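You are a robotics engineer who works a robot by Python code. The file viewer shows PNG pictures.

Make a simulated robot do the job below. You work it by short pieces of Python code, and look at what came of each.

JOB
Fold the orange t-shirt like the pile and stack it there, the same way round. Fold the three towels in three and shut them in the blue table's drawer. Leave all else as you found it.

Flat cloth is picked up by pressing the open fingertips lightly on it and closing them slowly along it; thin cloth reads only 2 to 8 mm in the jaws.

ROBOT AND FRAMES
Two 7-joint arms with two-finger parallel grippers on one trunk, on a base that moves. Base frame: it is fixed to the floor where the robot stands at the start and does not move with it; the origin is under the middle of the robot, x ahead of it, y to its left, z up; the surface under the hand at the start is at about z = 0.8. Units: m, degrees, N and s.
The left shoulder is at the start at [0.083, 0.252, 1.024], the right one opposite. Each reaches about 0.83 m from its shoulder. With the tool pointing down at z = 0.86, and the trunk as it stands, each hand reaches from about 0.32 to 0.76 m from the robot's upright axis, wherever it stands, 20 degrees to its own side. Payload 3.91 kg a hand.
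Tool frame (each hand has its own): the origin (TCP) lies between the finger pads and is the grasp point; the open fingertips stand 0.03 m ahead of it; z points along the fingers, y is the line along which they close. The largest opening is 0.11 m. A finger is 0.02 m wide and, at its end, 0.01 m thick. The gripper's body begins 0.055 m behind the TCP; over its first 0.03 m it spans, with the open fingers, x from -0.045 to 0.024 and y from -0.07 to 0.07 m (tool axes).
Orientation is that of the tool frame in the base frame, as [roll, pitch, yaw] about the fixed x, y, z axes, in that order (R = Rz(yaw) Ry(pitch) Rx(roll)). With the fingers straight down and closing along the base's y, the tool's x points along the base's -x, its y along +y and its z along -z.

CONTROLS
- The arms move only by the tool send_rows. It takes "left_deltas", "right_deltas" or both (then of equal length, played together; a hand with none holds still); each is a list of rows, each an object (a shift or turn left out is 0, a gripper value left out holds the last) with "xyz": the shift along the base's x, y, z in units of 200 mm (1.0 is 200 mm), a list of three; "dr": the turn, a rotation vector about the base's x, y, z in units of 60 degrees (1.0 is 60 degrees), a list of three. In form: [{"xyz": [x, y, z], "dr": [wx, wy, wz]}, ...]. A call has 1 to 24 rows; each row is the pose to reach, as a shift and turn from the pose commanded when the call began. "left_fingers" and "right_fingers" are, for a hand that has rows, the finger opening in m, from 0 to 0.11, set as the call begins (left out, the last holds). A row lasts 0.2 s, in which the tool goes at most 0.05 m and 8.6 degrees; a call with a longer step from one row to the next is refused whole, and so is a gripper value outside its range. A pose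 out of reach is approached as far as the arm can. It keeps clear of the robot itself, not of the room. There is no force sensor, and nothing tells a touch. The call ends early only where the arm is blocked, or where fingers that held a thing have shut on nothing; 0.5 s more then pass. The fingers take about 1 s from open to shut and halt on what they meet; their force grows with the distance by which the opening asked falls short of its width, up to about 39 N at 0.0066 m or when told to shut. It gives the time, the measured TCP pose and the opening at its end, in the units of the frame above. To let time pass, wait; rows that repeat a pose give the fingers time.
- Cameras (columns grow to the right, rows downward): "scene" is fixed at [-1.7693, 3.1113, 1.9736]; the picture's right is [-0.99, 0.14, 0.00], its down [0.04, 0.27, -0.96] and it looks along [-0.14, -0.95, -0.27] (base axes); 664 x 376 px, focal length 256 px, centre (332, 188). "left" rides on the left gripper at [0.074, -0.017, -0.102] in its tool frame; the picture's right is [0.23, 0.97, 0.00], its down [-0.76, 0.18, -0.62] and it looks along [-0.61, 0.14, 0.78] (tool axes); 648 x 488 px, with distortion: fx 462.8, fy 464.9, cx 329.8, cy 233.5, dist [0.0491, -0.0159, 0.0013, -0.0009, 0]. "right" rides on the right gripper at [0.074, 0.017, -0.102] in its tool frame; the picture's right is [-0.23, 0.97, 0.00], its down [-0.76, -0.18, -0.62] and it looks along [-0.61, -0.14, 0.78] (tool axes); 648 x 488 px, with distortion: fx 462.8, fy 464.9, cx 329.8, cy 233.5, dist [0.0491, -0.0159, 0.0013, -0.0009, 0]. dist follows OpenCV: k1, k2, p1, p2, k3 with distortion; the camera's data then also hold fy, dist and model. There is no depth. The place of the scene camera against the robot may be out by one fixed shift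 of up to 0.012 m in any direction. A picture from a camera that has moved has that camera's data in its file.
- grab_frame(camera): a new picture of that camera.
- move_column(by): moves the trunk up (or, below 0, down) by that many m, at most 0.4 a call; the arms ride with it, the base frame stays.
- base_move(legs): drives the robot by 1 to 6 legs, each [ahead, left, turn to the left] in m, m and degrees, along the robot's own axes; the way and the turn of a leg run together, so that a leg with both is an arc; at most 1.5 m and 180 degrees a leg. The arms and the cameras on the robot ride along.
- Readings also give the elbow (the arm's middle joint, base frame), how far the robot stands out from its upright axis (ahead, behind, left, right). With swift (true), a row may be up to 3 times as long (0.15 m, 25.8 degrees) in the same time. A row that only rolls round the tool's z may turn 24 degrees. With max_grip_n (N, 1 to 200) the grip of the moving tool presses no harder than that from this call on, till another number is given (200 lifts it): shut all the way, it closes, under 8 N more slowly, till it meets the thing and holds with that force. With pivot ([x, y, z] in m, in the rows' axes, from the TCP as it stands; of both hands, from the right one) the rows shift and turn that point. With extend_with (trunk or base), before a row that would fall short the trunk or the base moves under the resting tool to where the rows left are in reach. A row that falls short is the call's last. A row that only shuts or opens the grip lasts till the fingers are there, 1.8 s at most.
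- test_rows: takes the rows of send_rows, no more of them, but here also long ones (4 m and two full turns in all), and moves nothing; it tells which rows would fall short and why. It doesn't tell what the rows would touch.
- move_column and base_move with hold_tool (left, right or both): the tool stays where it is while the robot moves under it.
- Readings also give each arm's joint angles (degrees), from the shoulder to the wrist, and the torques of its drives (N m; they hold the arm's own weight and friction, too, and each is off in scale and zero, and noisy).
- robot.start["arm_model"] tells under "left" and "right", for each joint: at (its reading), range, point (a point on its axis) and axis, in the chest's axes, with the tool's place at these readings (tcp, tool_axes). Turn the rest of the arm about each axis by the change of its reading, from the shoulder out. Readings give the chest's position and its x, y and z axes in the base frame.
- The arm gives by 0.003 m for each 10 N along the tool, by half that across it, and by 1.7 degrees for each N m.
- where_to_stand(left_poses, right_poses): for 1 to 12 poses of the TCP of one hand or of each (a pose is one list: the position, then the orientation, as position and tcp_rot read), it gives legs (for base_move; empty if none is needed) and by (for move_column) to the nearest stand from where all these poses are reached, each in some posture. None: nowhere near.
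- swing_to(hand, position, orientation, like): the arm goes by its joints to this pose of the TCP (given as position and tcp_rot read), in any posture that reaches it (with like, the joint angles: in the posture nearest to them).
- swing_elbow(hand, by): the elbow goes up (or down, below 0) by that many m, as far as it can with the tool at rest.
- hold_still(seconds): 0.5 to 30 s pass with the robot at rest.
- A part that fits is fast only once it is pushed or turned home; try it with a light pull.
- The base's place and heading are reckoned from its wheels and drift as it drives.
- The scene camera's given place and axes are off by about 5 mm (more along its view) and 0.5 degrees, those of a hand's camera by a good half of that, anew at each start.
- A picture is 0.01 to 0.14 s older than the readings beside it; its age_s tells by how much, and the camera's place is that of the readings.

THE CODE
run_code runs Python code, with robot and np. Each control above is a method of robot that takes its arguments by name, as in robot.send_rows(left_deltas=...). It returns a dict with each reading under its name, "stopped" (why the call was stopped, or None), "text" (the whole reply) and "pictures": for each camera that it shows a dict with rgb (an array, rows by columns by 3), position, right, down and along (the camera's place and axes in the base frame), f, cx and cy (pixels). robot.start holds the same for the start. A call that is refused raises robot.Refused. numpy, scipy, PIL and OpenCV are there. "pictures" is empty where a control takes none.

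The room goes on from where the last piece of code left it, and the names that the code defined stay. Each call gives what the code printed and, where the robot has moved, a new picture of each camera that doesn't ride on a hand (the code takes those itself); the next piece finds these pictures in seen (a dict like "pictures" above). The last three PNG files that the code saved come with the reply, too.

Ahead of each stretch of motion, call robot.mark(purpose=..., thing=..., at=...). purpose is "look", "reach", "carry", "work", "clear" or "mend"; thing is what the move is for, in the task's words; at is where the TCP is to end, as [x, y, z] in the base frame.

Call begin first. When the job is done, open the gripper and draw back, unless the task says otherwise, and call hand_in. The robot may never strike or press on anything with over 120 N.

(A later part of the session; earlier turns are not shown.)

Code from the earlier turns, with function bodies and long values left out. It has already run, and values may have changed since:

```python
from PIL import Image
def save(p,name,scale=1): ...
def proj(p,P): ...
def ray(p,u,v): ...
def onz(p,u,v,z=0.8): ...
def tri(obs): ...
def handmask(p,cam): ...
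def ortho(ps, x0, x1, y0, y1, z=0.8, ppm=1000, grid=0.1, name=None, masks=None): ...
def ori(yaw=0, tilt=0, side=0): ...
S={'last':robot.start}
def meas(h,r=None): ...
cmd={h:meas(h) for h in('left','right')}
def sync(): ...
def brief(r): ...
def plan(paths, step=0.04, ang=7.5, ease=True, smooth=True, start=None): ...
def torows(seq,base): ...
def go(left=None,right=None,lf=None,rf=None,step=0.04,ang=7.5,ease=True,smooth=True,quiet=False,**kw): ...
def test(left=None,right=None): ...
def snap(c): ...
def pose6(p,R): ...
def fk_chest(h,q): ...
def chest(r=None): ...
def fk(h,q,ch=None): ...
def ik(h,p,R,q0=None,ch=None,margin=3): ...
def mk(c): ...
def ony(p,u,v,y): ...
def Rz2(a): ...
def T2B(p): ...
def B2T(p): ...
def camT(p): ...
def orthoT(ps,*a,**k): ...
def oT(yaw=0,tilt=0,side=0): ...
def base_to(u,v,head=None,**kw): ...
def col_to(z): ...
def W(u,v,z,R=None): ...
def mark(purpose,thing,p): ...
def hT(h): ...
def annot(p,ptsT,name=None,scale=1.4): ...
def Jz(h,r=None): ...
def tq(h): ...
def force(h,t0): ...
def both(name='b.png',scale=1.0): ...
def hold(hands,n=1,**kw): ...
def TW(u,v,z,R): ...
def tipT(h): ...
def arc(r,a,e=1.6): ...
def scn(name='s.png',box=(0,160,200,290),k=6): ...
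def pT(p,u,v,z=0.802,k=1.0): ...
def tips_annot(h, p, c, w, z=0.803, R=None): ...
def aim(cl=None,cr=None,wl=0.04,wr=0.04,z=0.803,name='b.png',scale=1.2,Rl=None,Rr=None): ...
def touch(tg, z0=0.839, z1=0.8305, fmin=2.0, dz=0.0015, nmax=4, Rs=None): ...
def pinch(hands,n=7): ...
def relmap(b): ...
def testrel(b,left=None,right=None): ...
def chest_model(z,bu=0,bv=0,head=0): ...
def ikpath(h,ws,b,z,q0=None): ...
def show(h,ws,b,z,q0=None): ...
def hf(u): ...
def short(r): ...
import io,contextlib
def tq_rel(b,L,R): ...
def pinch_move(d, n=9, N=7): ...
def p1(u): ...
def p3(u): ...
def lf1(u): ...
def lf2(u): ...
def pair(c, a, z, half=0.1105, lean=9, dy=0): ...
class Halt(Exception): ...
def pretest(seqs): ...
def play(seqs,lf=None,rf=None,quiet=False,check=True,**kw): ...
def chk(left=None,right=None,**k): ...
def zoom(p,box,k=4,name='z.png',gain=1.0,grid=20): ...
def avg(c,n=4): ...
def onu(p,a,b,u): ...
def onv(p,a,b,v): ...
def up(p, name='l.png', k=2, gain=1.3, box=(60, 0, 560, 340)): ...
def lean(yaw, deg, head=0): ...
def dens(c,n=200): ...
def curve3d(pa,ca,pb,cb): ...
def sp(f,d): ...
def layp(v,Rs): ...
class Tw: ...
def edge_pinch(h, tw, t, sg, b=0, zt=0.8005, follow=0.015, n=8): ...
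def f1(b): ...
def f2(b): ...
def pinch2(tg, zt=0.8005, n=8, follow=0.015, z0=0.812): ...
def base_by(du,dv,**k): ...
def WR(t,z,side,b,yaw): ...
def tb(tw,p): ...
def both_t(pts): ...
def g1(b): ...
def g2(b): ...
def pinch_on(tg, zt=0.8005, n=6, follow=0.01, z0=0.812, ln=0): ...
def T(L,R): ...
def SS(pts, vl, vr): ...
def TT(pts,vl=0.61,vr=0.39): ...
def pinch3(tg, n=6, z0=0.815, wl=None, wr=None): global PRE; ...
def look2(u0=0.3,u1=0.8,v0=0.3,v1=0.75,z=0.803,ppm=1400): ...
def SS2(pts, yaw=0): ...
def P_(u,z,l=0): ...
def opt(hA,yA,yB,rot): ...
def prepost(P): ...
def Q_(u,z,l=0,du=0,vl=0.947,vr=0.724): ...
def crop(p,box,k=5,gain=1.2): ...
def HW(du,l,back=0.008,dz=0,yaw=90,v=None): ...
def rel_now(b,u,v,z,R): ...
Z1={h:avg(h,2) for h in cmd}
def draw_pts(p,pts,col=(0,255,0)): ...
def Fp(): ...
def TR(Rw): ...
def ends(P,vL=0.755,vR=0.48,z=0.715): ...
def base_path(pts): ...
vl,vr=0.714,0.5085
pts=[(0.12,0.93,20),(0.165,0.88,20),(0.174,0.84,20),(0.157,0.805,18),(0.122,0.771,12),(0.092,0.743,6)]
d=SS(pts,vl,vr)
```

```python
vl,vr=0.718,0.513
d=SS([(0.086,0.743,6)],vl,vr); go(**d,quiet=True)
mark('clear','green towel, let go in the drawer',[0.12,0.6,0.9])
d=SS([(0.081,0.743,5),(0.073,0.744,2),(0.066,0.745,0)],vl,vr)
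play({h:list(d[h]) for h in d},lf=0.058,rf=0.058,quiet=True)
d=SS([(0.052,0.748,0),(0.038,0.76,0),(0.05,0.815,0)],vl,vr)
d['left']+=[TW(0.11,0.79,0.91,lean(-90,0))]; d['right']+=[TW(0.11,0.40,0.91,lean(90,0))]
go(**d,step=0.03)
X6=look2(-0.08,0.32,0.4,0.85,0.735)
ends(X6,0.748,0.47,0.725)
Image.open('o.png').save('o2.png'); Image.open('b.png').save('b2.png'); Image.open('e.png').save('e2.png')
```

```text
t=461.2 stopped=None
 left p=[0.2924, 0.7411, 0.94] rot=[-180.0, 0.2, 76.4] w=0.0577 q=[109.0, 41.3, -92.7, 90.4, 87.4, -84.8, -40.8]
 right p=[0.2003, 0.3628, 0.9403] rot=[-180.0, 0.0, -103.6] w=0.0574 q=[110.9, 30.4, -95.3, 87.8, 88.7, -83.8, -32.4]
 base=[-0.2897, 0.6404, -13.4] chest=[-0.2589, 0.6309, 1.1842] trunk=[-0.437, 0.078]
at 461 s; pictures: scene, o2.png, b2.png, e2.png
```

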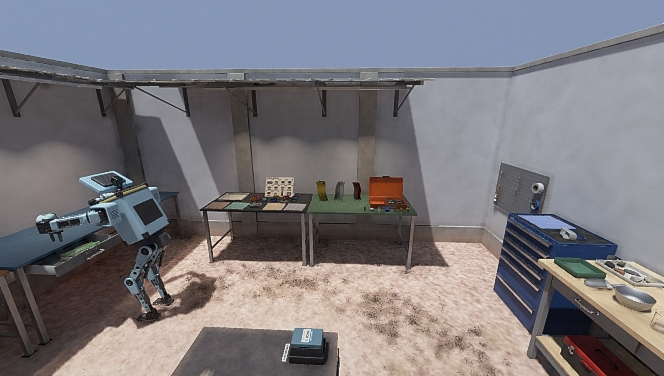

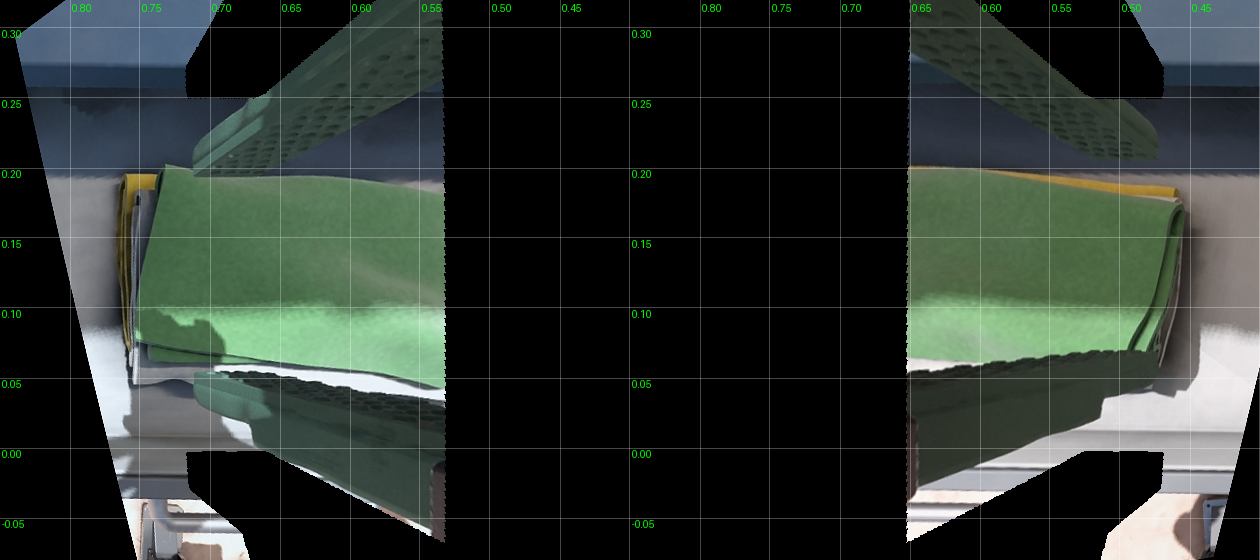

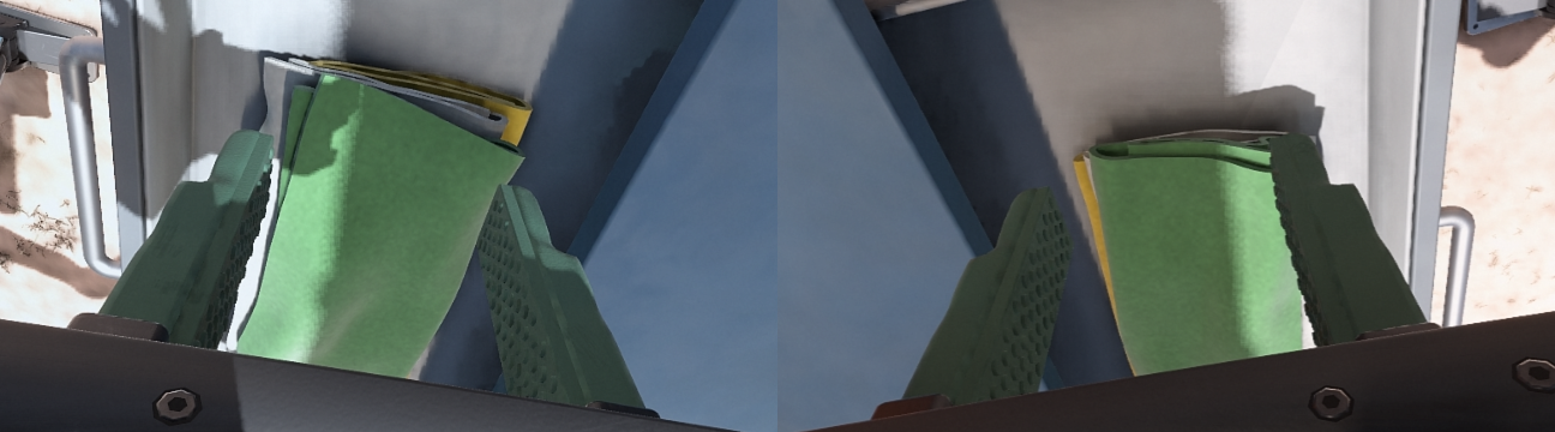

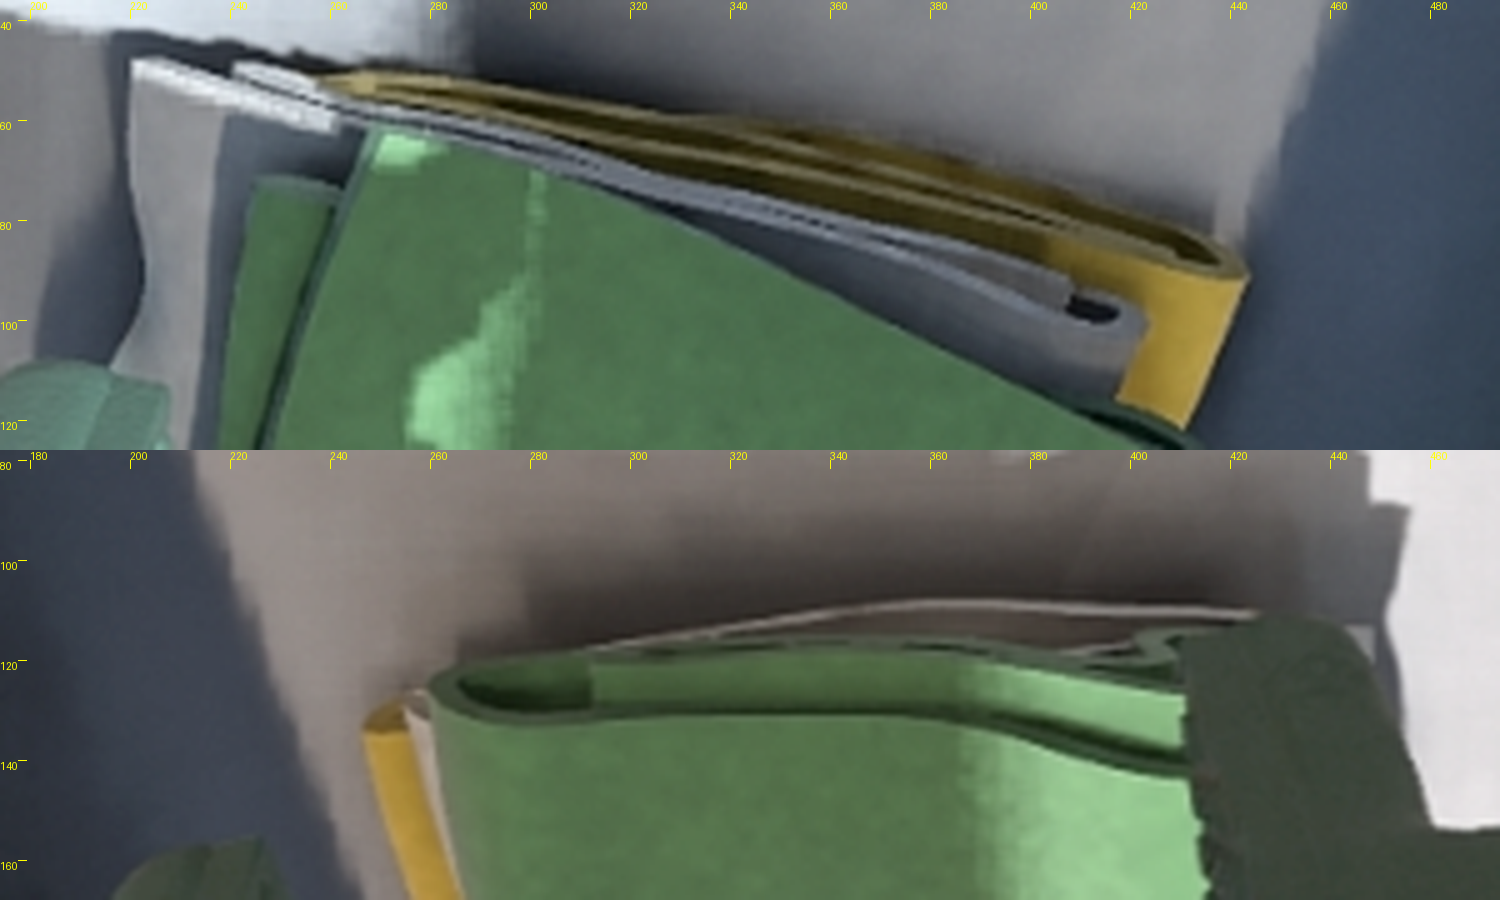

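```python
mark('reach',"blue table's drawer handle",[-0.075,0.66,0.72])
go(left=[TW(0.02,0.765,0.89,lean(-90,3)),TW(-0.04,0.74,0.86,lean(-90,10))],right=[TW(0.04,0.39,0.915,lean(90,3)),TW(-0.02,0.385,0.92,lean(90,10))],rf=0.09,lf=0.09,step=0.04)
X7={h:avg(h,4) for h in cmd}
Image.fromarray(np.hstack([X7[h]['rgb'][:380] for h in cmd])).resize((1620,475),Image.LANCZOS).save('b.png')
q=proj(X7['right'],T2B([0.11,0.48,0.735])).astype(int); print(q)
zoom(X7['right'],(max(q[0]-150,0),max(q[1]-60,0),q[0]+130,q[1]+130),k=5,name='z.png',gain=1.1,grid=10)
scn(box=(10,220,130,290),k=10)
```

```text
t=462.9 stopped=None
 left p=[0.1294, 0.7286, 0.8893] rot=[170.0, 0.0, 76.4] w=0.0896 q=[102.0, 48.8, -98.9, 129.8, 63.7, -80.6, -5.7]
 right p=[0.0656, 0.3803, 0.9495] rot=[-169.9, 0.1, -103.6] w=0.0896 q=[112.2, 45.2, -97.7, 127.8, 74.8, -82.7, -5.8]
 base=[-0.2897, 0.6404, -13.4] chest=[-0.2593, 0.6311, 1.1852] trunk=[-0.437, 0.078]
[242 158]
at 463 s; pictures: scene, b.png, z.png, s.png
```

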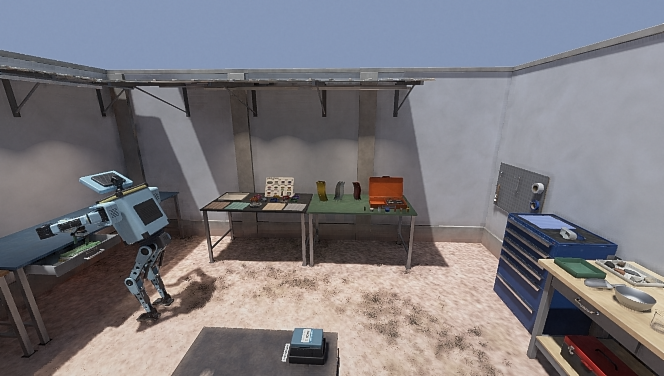

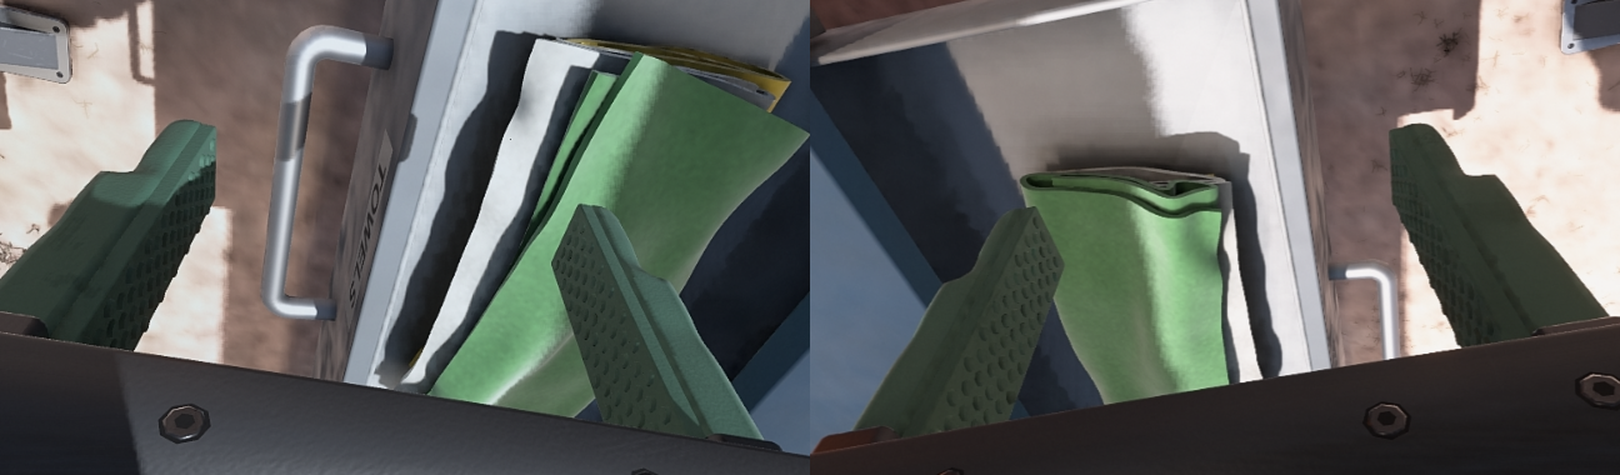

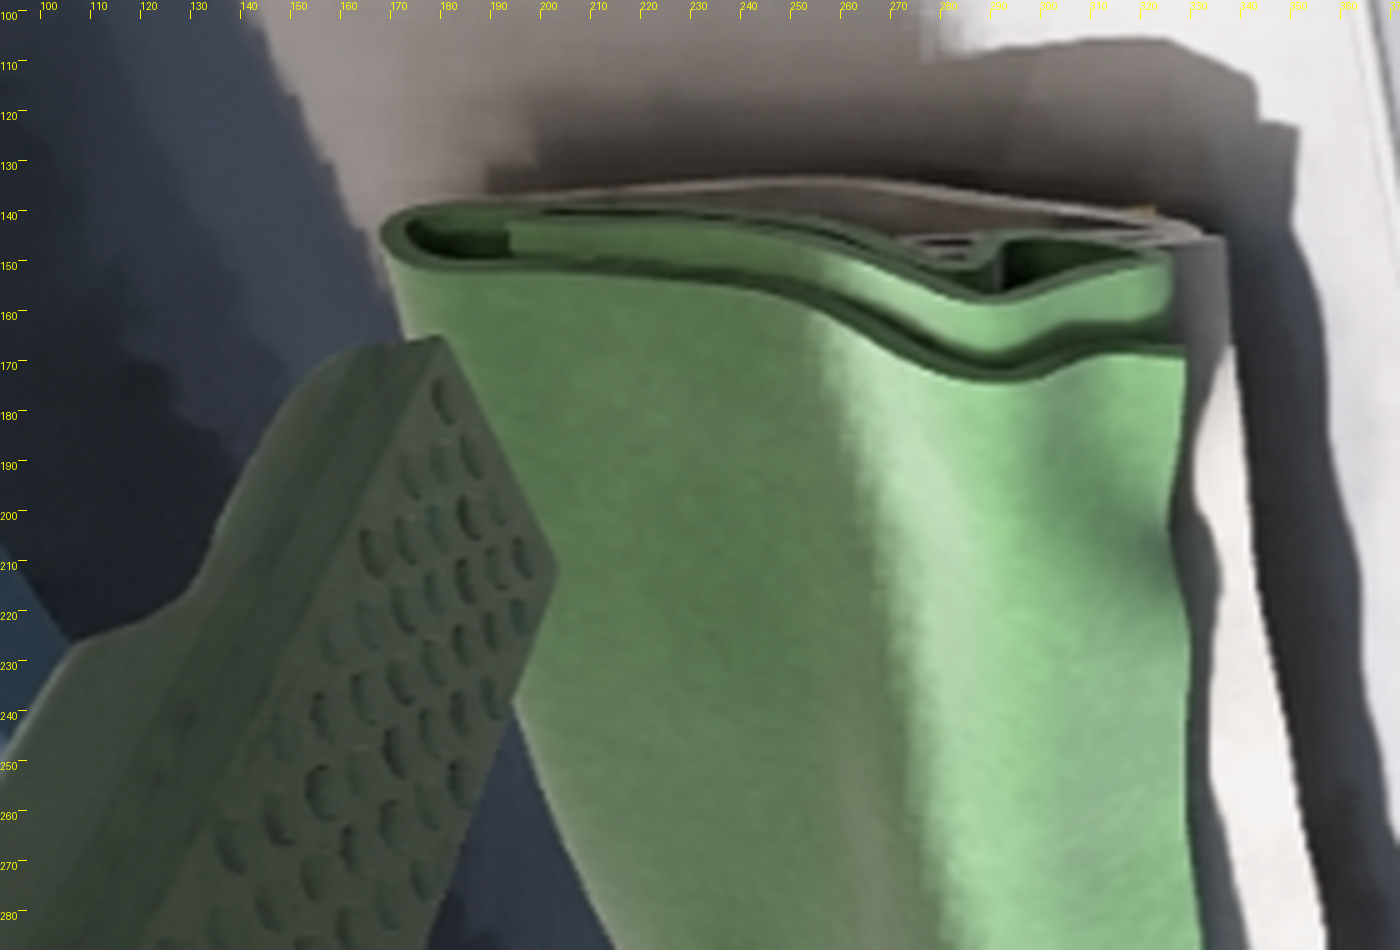

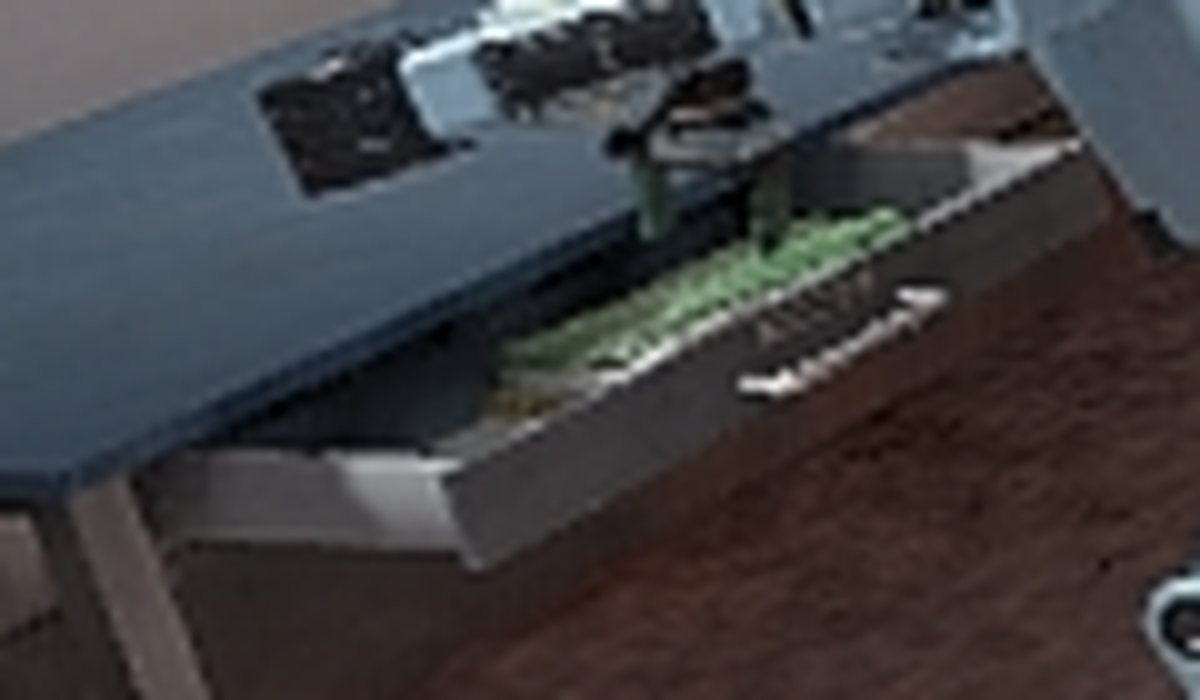

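```python
for h,a,b in [('right',(260,123),(168,144)),('right',(270,131),(180,151)),('right',(292,125),(194,147)),('right',(409,143),(290,173)),('right',(402,117),(289,146)),('left',(268,61),(510,43)),('left',(245,71),(473,56)),('left',(220,48),(427,31)),('left',(436,131),(647,106)),('left',(443,91),(632,65))]:
    X,e=tri([(X6[h],*a),(X7[h],*b)]); print(h,a,B2T(X).round(3),e)
print(curve3d(X6['right'],[(340,130),(370,131),(385,136),(400,141),(409,143)],X7['right'],[(200,151),(240,155),(260,161),(275,169),(290,174),(300,172),(310,168),(328,169)]))
# table's underside and front panel top, from the close view at the handle
pz=camT(Z1['right']); print([onu(pz,*q,0.228) for q in [(92,0),(128,0)]])
```

```text
right (260, 123) [0.176 0.46  0.727] [array([0.9, 2.5]), array([-0.8, -2.2])]
right (270, 131) [0.172 0.471 0.722] [array([0.9, 2.7]), array([-0.8, -2.4])]
right (292, 125) [0.153 0.466 0.728] [array([0.6, 1.9]), array([-0.6, -1.7])]
right (409, 143) [0.072 0.494 0.739] [array([0.5, 2.1]), array([-0.4, -1.9])]
right (402, 117) [0.073 0.481 0.72 ] [array([0.2, 0.7]), array([-0.2, -0.6])]
left (268, 61) [0.077 0.759 0.748] [array([-0. , -0.7]), array([-0.1,  0.8])]
left (245, 71) [0.063 0.747 0.741] [array([-0., -1.]), array([-0.1,  1.2])]
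left (220, 48) [0.043 0.749 0.716] [array([-0.1, -1.2]), array([-0.1,  1.4])]
left (436, 131) [0.201 0.735 0.738] [array([ 0.2, -1.6]), array([-0.3,  1.8])]
left (443, 91) [0.207 0.75  0.701] [array([ 0.1, -0.3]), array([-0.1,  0.4])]
(340, 130) [225. 153.] [0.118 0.468 0.745] 0.0
(370, 131) [248. 157.] [0.098 0.472 0.75 ] 0.0
(385, 136) [263. 162.] [0.088 0.479 0.747] 0.2
(400, 141) [273. 168.] [0.079 0.482 0.752] 0.2
(409, 143) [280. 171.] [0.073 0.484 0.754] 0.2
None
[array([0.228, 0.602, 0.787]), array([0.228, 0.605, 0.775])]
at 463 s; pictures: none, as the robot has not moved
```

```python
a=crop(X6['left'],(170,40,330,320),3); b=crop(X7['left'],(300,20,540,330),3)
H_=max(a.height,b.height); im=Image.new('RGB',(a.width+b.width,H_)); im.paste(a,(0,0)); im.paste(b,(a.width,0)); im.save('h1.png')
def edge_rows(p,ys,x0,x1,first=True):
    im=p['rgb'].astype(float); g=(im[...,1]-0.5*(im[...,0]+im[...,2]))/(im.sum(-1)/3+10); out=[]
    for y in ys:
        k=np.where(g[y,x0:x1]>0.17)[0]
        out.append((x0+(k[0] if first else k[-1]),y))
    return out
e7=edge_rows(X7['left'],range(200,316,12),330,470); print(e7)
e7r=edge_rows(X7['right'],range(172,315,14),280,380,False); print(e7r)
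e6=[(222,240),(212,262),(203,280)]
for a in e7r:
    B_=dens(e7); res=[tri([(X7['right'],*a),(X7['left'],*b)]) for b in B_]; e=[np.abs(r[1]).sum() for r in res]; i=int(np.argmin(e)); print(a,B_[i].round(),B2T(res[i][0]).round(3),round(e[i],1))
```

```text
[(np.int64(414), 200), (np.int64(408), 212), (np.int64(401), 224), (np.int64(395), 236), (np.int64(387), 248), (np.int64(379), 260), (np.int64(371), 272), (np.int64(363), 284), (np.int64(354), 296), (np.int64(346), 308)]
[(np.int64(329), 172), (np.int64(328), 186), (np.int64(326), 200), (np.int64(327), 214), (np.int64(330), 228), (np.int64(329), 242), (np.int64(329), 256), (np.int64(330), 270), (np.int64(332), 284), (np.int64(334), 298), (np.int64(311), 312)]
(np.int64(329), 172) [346. 308.] [0.05  0.511 0.721] 11.7
(np.int64(328), 186) [346. 308.] [0.049 0.519 0.729] 4.4
(np.int64(326), 200) [352. 299.] [0.052 0.532 0.731] 0.0
(np.int64(327), 214) [359. 290.] [0.054 0.546 0.732] 0.1
(np.int64(330), 228) [363. 284.] [0.053 0.558 0.737] 0.1
(np.int64(329), 242) [376. 265.] [0.059 0.577 0.734] 0.1
(np.int64(329), 256) [387. 248.] [0.063 0.595 0.733] 0.0
(np.int64(330), 270) [399. 227.] [0.067 0.615 0.732] 0.0
(np.int64(332), 284) [412. 204.] [0.071 0.636 0.73 ] 0.0
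(np.int64(334), 298) [414. 200.] [0.067 0.645 0.739] 5.3
(np.int64(311), 312) [414. 200.] [0.078 0.647 0.749] 48.2
at 463 s; pictures: tmp.png, h1.png
```

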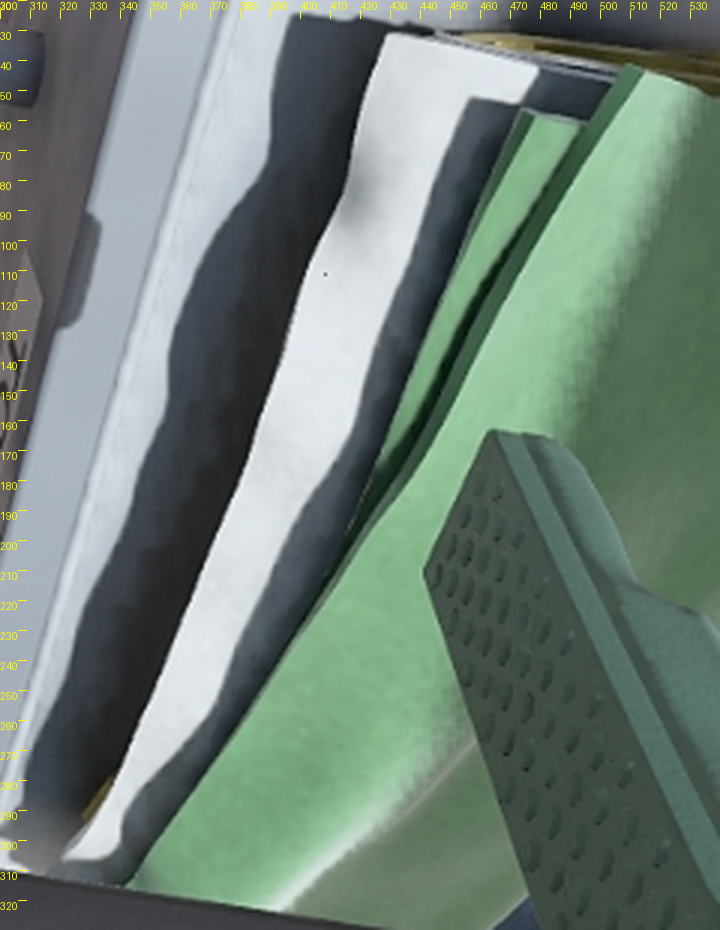

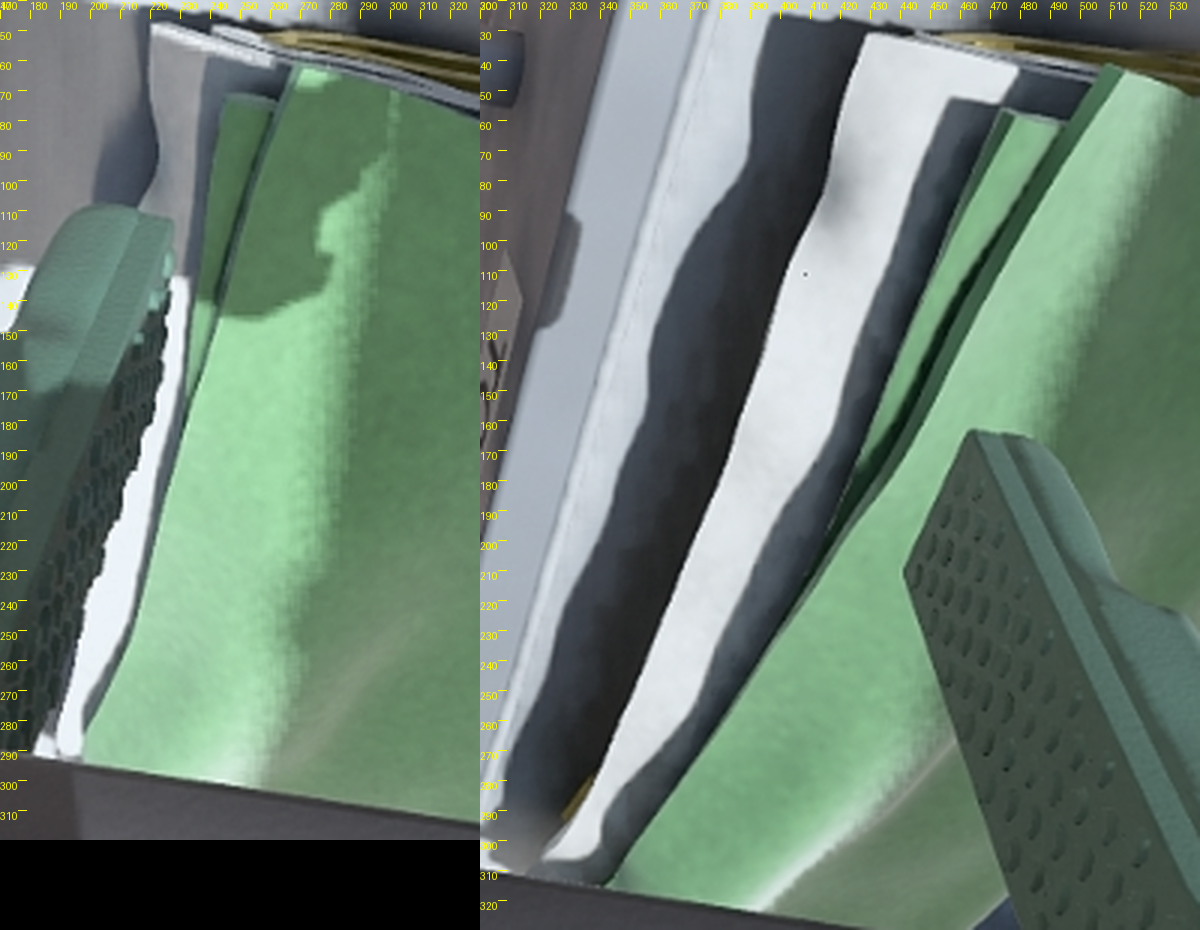

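```python
X,e=tri([(X7['left'],222,244),(X7['right'],460,221)]); print(B2T(X).round(4),e)
X,e=tri([(X7['left'],245,38),(X6['left'],62,45)]); print(B2T(X).round(4),e)
X,e=tri([(X7['left'],222,244),(X6['left'],80,220)]); print(B2T(X).round(4),e)
print([pT(X7['left'],*q,z=0.711) for q in [(240,55),(229,135),(219,230)]])
Hd=np.array([-0.064,0.655,0.7112])
def HL(du,l,back=0.013,dz=0): return HW(du,l,back,dz,yaw=-90)
def TL(Lw):
    with contextlib.redirect_stdout(io.StringIO()): t=pretest(plan({'left':Lw}))
    return 'ok' if t is None else t[:250]
for l in (50,58):
    Lw=[TW(-0.095,0.69,0.79,lean(-90,22)),HL(0,l-6,0.06),HL(0,l),HL(0.27,l),HL(0.27,l,0.09)]; print(l,TL(Lw))
```

```text
[-0.0598  0.5753  0.718 ] [array([1.9, 0.1]), array([ 1.6, -0.2])]
[-0.0607  0.7251  0.7144] [array([0.2, 2.1]), array([-0.3, -1.7])]
[-0.0613  0.5773  0.7207] [array([-0. ,  0.4]), array([ 0. , -0.3])]
[array([-0.062,  0.715,  0.711]), array([-0.064,  0.663,  0.711]), array([-0.064,  0.583,  0.711])]
50 ok
58 ok
at 463 s; pictures: scene
```

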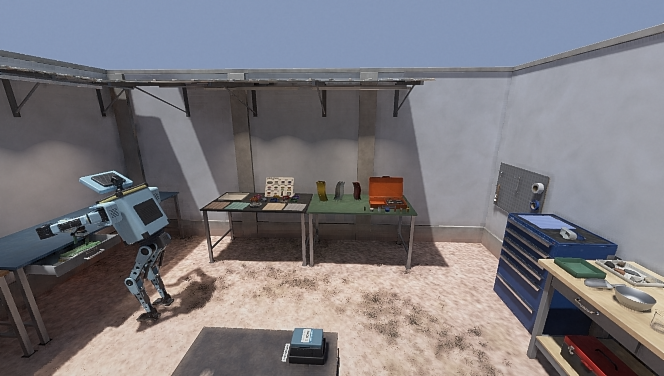

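```python
Hd=np.array([-0.061,0.652,0.713])
go(left=[TW(-0.095,0.69,0.79,lean(-90,24)),HL(0,52,0.06),HL(0,58,0.013)],lf=0.036,step=0.035,quiet=True)
X8=snap('left'); t0=tq('left')
Image.fromarray(X8['rgb'][:380]).resize((1296,760)).save('b.png')
```

```text
at 465 s; pictures: scene, b.png
```

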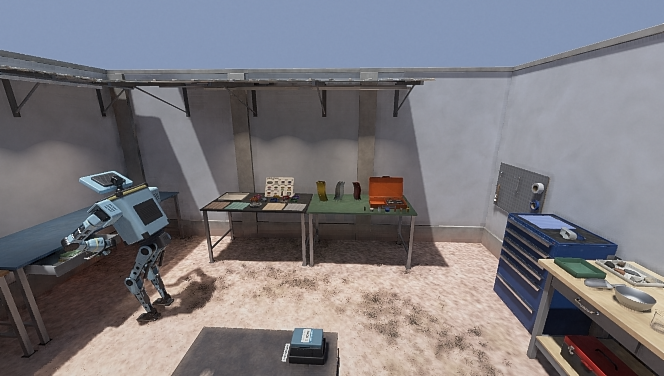

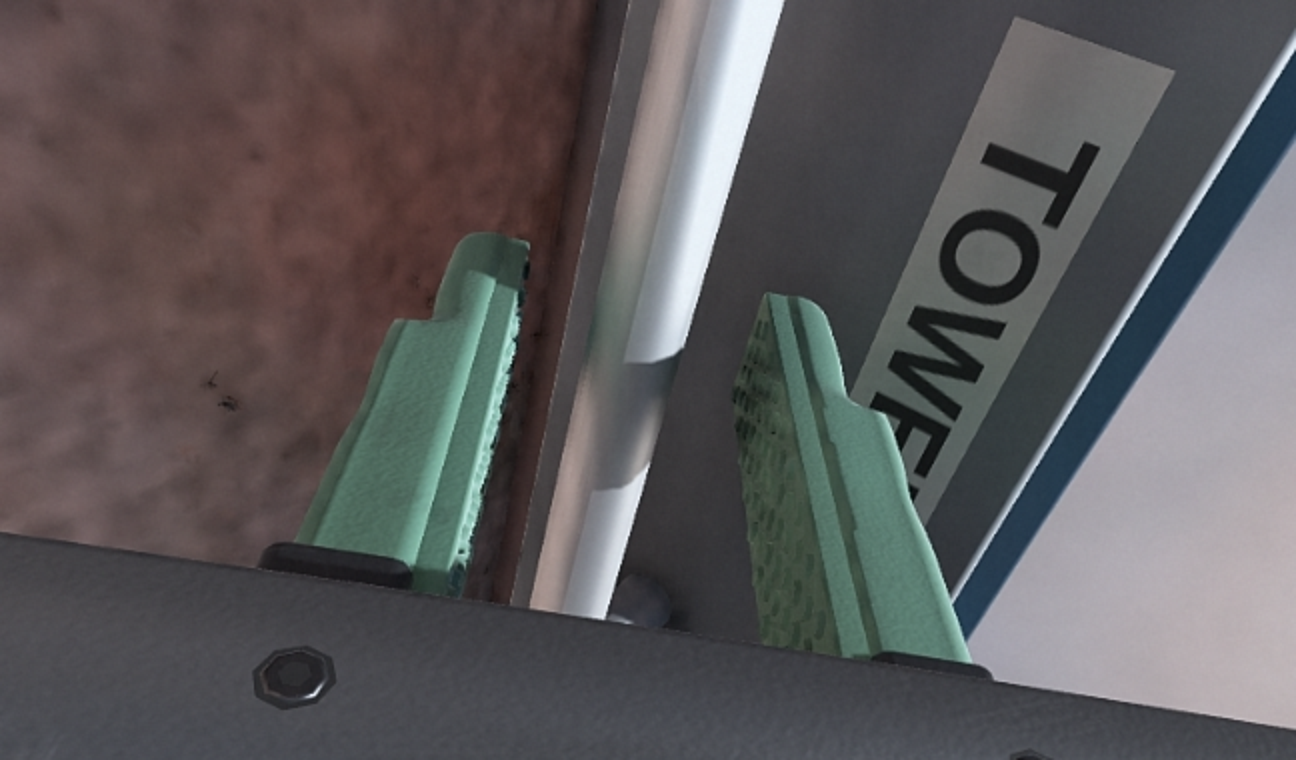

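```python
hold(['left'],1,lf=0,max_grip_n=200,quiet=True)
def Fl(): 
    F,_=force('left',t0); return B2T(F).round(1), (B2T(meas('left')[0]-cmd['left'][0])).round(4), S['last']['left_grip_width']
print(Fl())
mark('work',"push the blue table's drawer shut",Hd+[0.27,0,0])
go(left=[HL(0.19,58,0.013)],step=0.018,quiet=True); print(Fl())
X9={h:avg(h,2) for h in cmd}
Image.fromarray(np.hstack([X9[h]['rgb'][:380] for h in cmd])).resize((1620,475),Image.LANCZOS).save('b.png')
```

```text
(array([-0.8, -0.3,  0.4]), array([ 0.    , -0.0015, -0.0004]), 0.0136)
(array([-16.3,  -1.5,  -0.1]), array([-0.0013, -0.0044, -0.0015]), 0.0136)
at 469 s; pictures: scene, b.png
```

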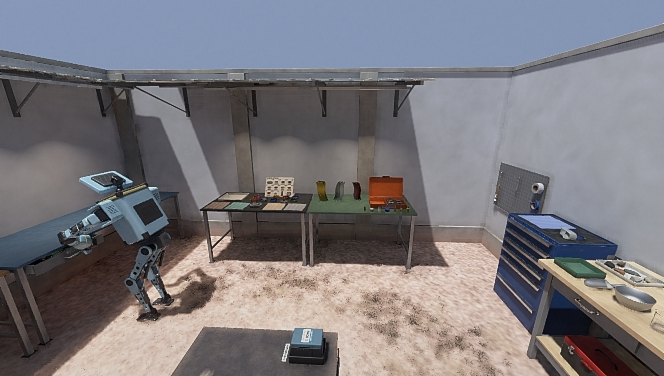

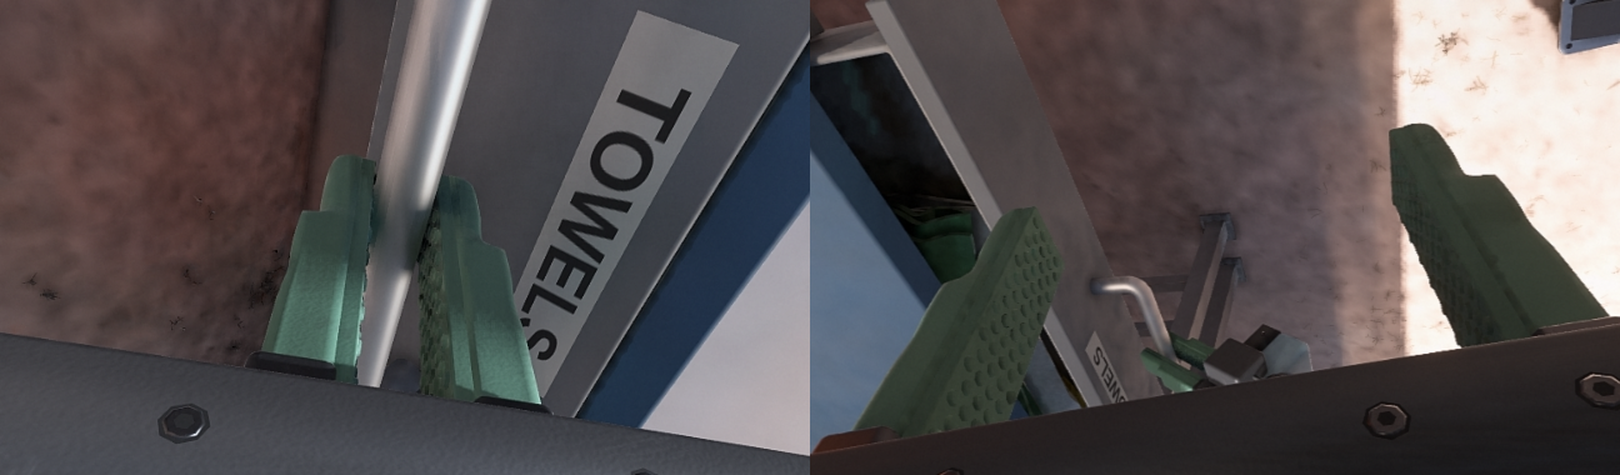

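```python
Hd=np.array([-0.061,0.647,0.7122])
go(left=[HL(0.262,58,0.013)],step=0.015,quiet=True); print(Fl(),hT('left'))
t0=tq('left'); prev=hT('left')[0]
for du in (0.272,0.277,0.282):
    go(left=[HL(du,58,0.013)],step=0.005,quiet=True); f=Fl(); now=hT('left')[0]; print(du,f,now)
    if f[1][0]<-0.004: break
XA={h:avg(h,2) for h in cmd}
Image.fromarray(np.hstack([XA[h]['rgb'][:380] for h in cmd])).resize((1620,475),Image.LANCZOS).save('b.png')
```

```text
(array([-17.9,   3.7,   1.5]), array([-0.0003, -0.0008, -0.0004]), 0.0136) [0.1897 0.6462 0.7187]
0.272 (array([-10.8,   4.7,   6.7]), array([-0.0022, -0.0007, -0.0004]), 0.0136) 0.1978
0.277 (array([-14.6,   4.4,   3.8]), array([-0.0072, -0.0008, -0.0004]), 0.0136) 0.1978
at 472 s; pictures: scene, b.png
```

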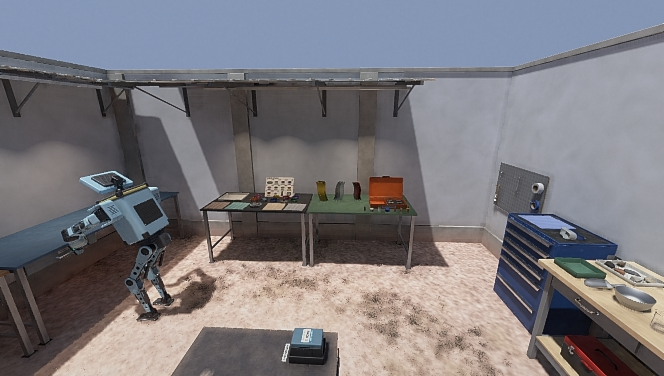

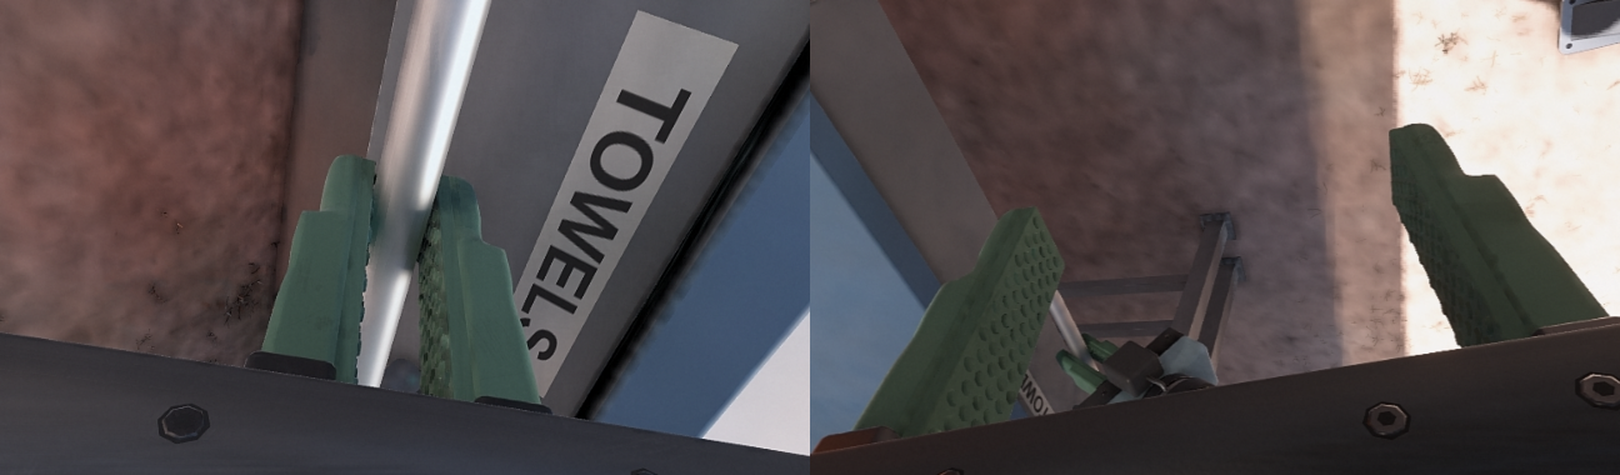

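```python
mark('clear',"let go of the drawer handle and draw back",[0.03,0.74,0.9])
go(left=[HL(0.272,58,0.013)],quiet=True)
hold(['left'],1,lf=0.04,quiet=True)
go(left=[HL(0.272,58,0.06)],step=0.03,quiet=True)
XB=snap('left')
go(left=[TW(0.10,0.69,0.80,lean(-90,42)),TW(0.02,0.75,0.91,lean(-90,15))],lf=0.09,step=0.045)
XC={h:avg(h,3) for h in cmd}
Image.fromarray(np.hstack([XC[h]['rgb'][:380] for h in cmd])).resize((1620,475),Image.LANCZOS).save('b.png')
X,e=tri([(XA['left'],512,10),(XB,0,0)]) if False else (None,None)
sc=avg('scene',6); zoom(sc,(0,160,200,340),k=6,name='z.png',gain=1.2,grid=0)
Image.fromarray(XB['rgb'][:380]).save('c.png')
```

```text
t=476.2 stopped=None
 left p=[0.1874, 0.7247, 0.9387] rot=[164.8, 0.1, 76.2] w=0.0899 q=[117.3, 48.1, -106.2, 124.3, 70.2, -74.5, -10.2]
 right p=[0.0661, 0.3804, 0.9494] rot=[-170.0, 0.1, -103.6] w=0.0896 q=[112.2, 45.1, -97.6, 127.7, 75.0, -82.7, -6.0]
 base=[-0.2897, 0.6404, -13.4] chest=[-0.2592, 0.6311, 1.1847] trunk=[-0.437, 0.078]
at 476 s; pictures: scene, b.png, z.png, c.png
```

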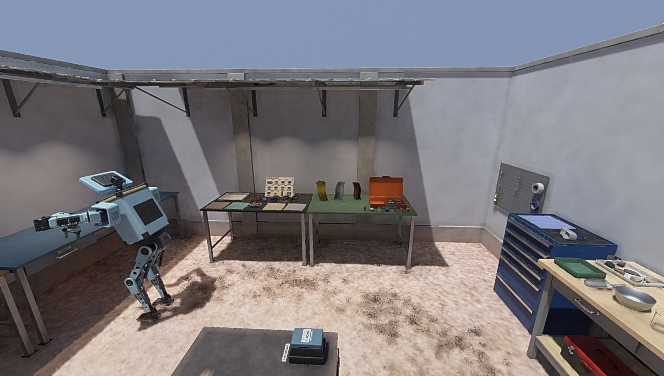

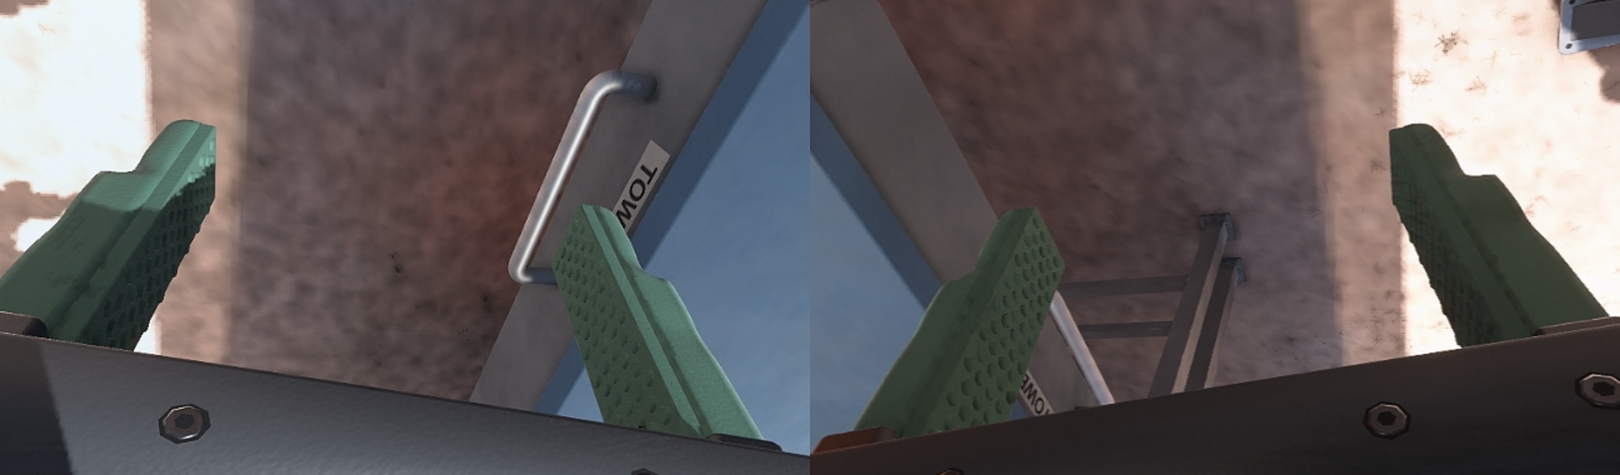

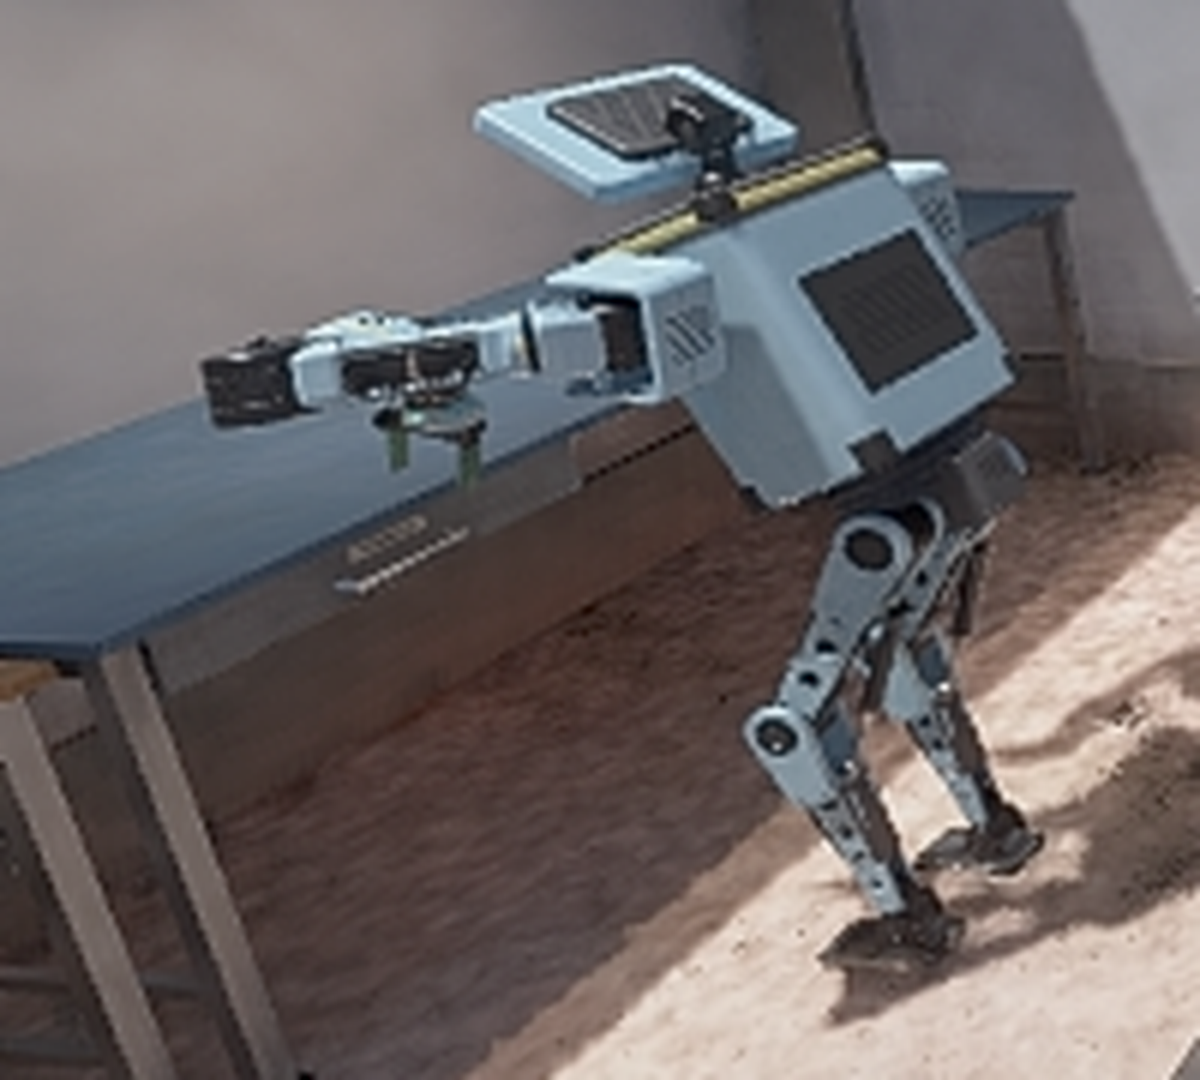

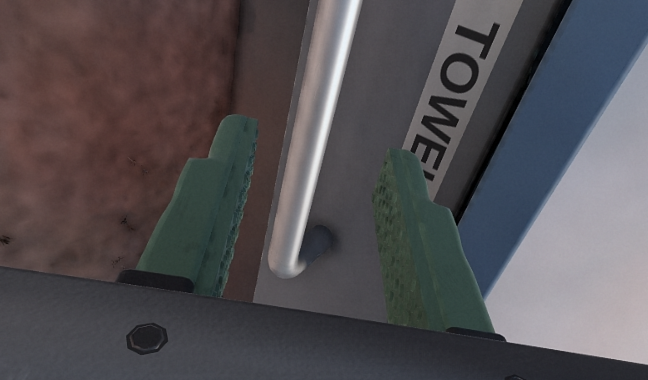

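```python
p=avg('right',4)
def edge(pp,y):
    r=pp['rgb'][y-2:y+3,40:150].astype(float).mean((0,2)); g=-np.convolve(r,[1,1,0,-1,-1],'same'); g[:4]=g[-4:]=0; return 40+int(np.argmax(g))
print([(edge(XA['right'],y),edge(p,y)) for y in (20,60,100,140)])
print(pT(XC['left'],452,130,z=0.713),S['last']['left_grip_width'],S['last']['right_grip_width'])
```

```text
[(65, 65), (87, 87), (109, 109), (131, 131)]
[0.206 0.668 0.713] 0.0899 0.0896
at 476 s; pictures: none, as the robot has not moved
```

Request:
hand_in()

```text
Handed in.
```

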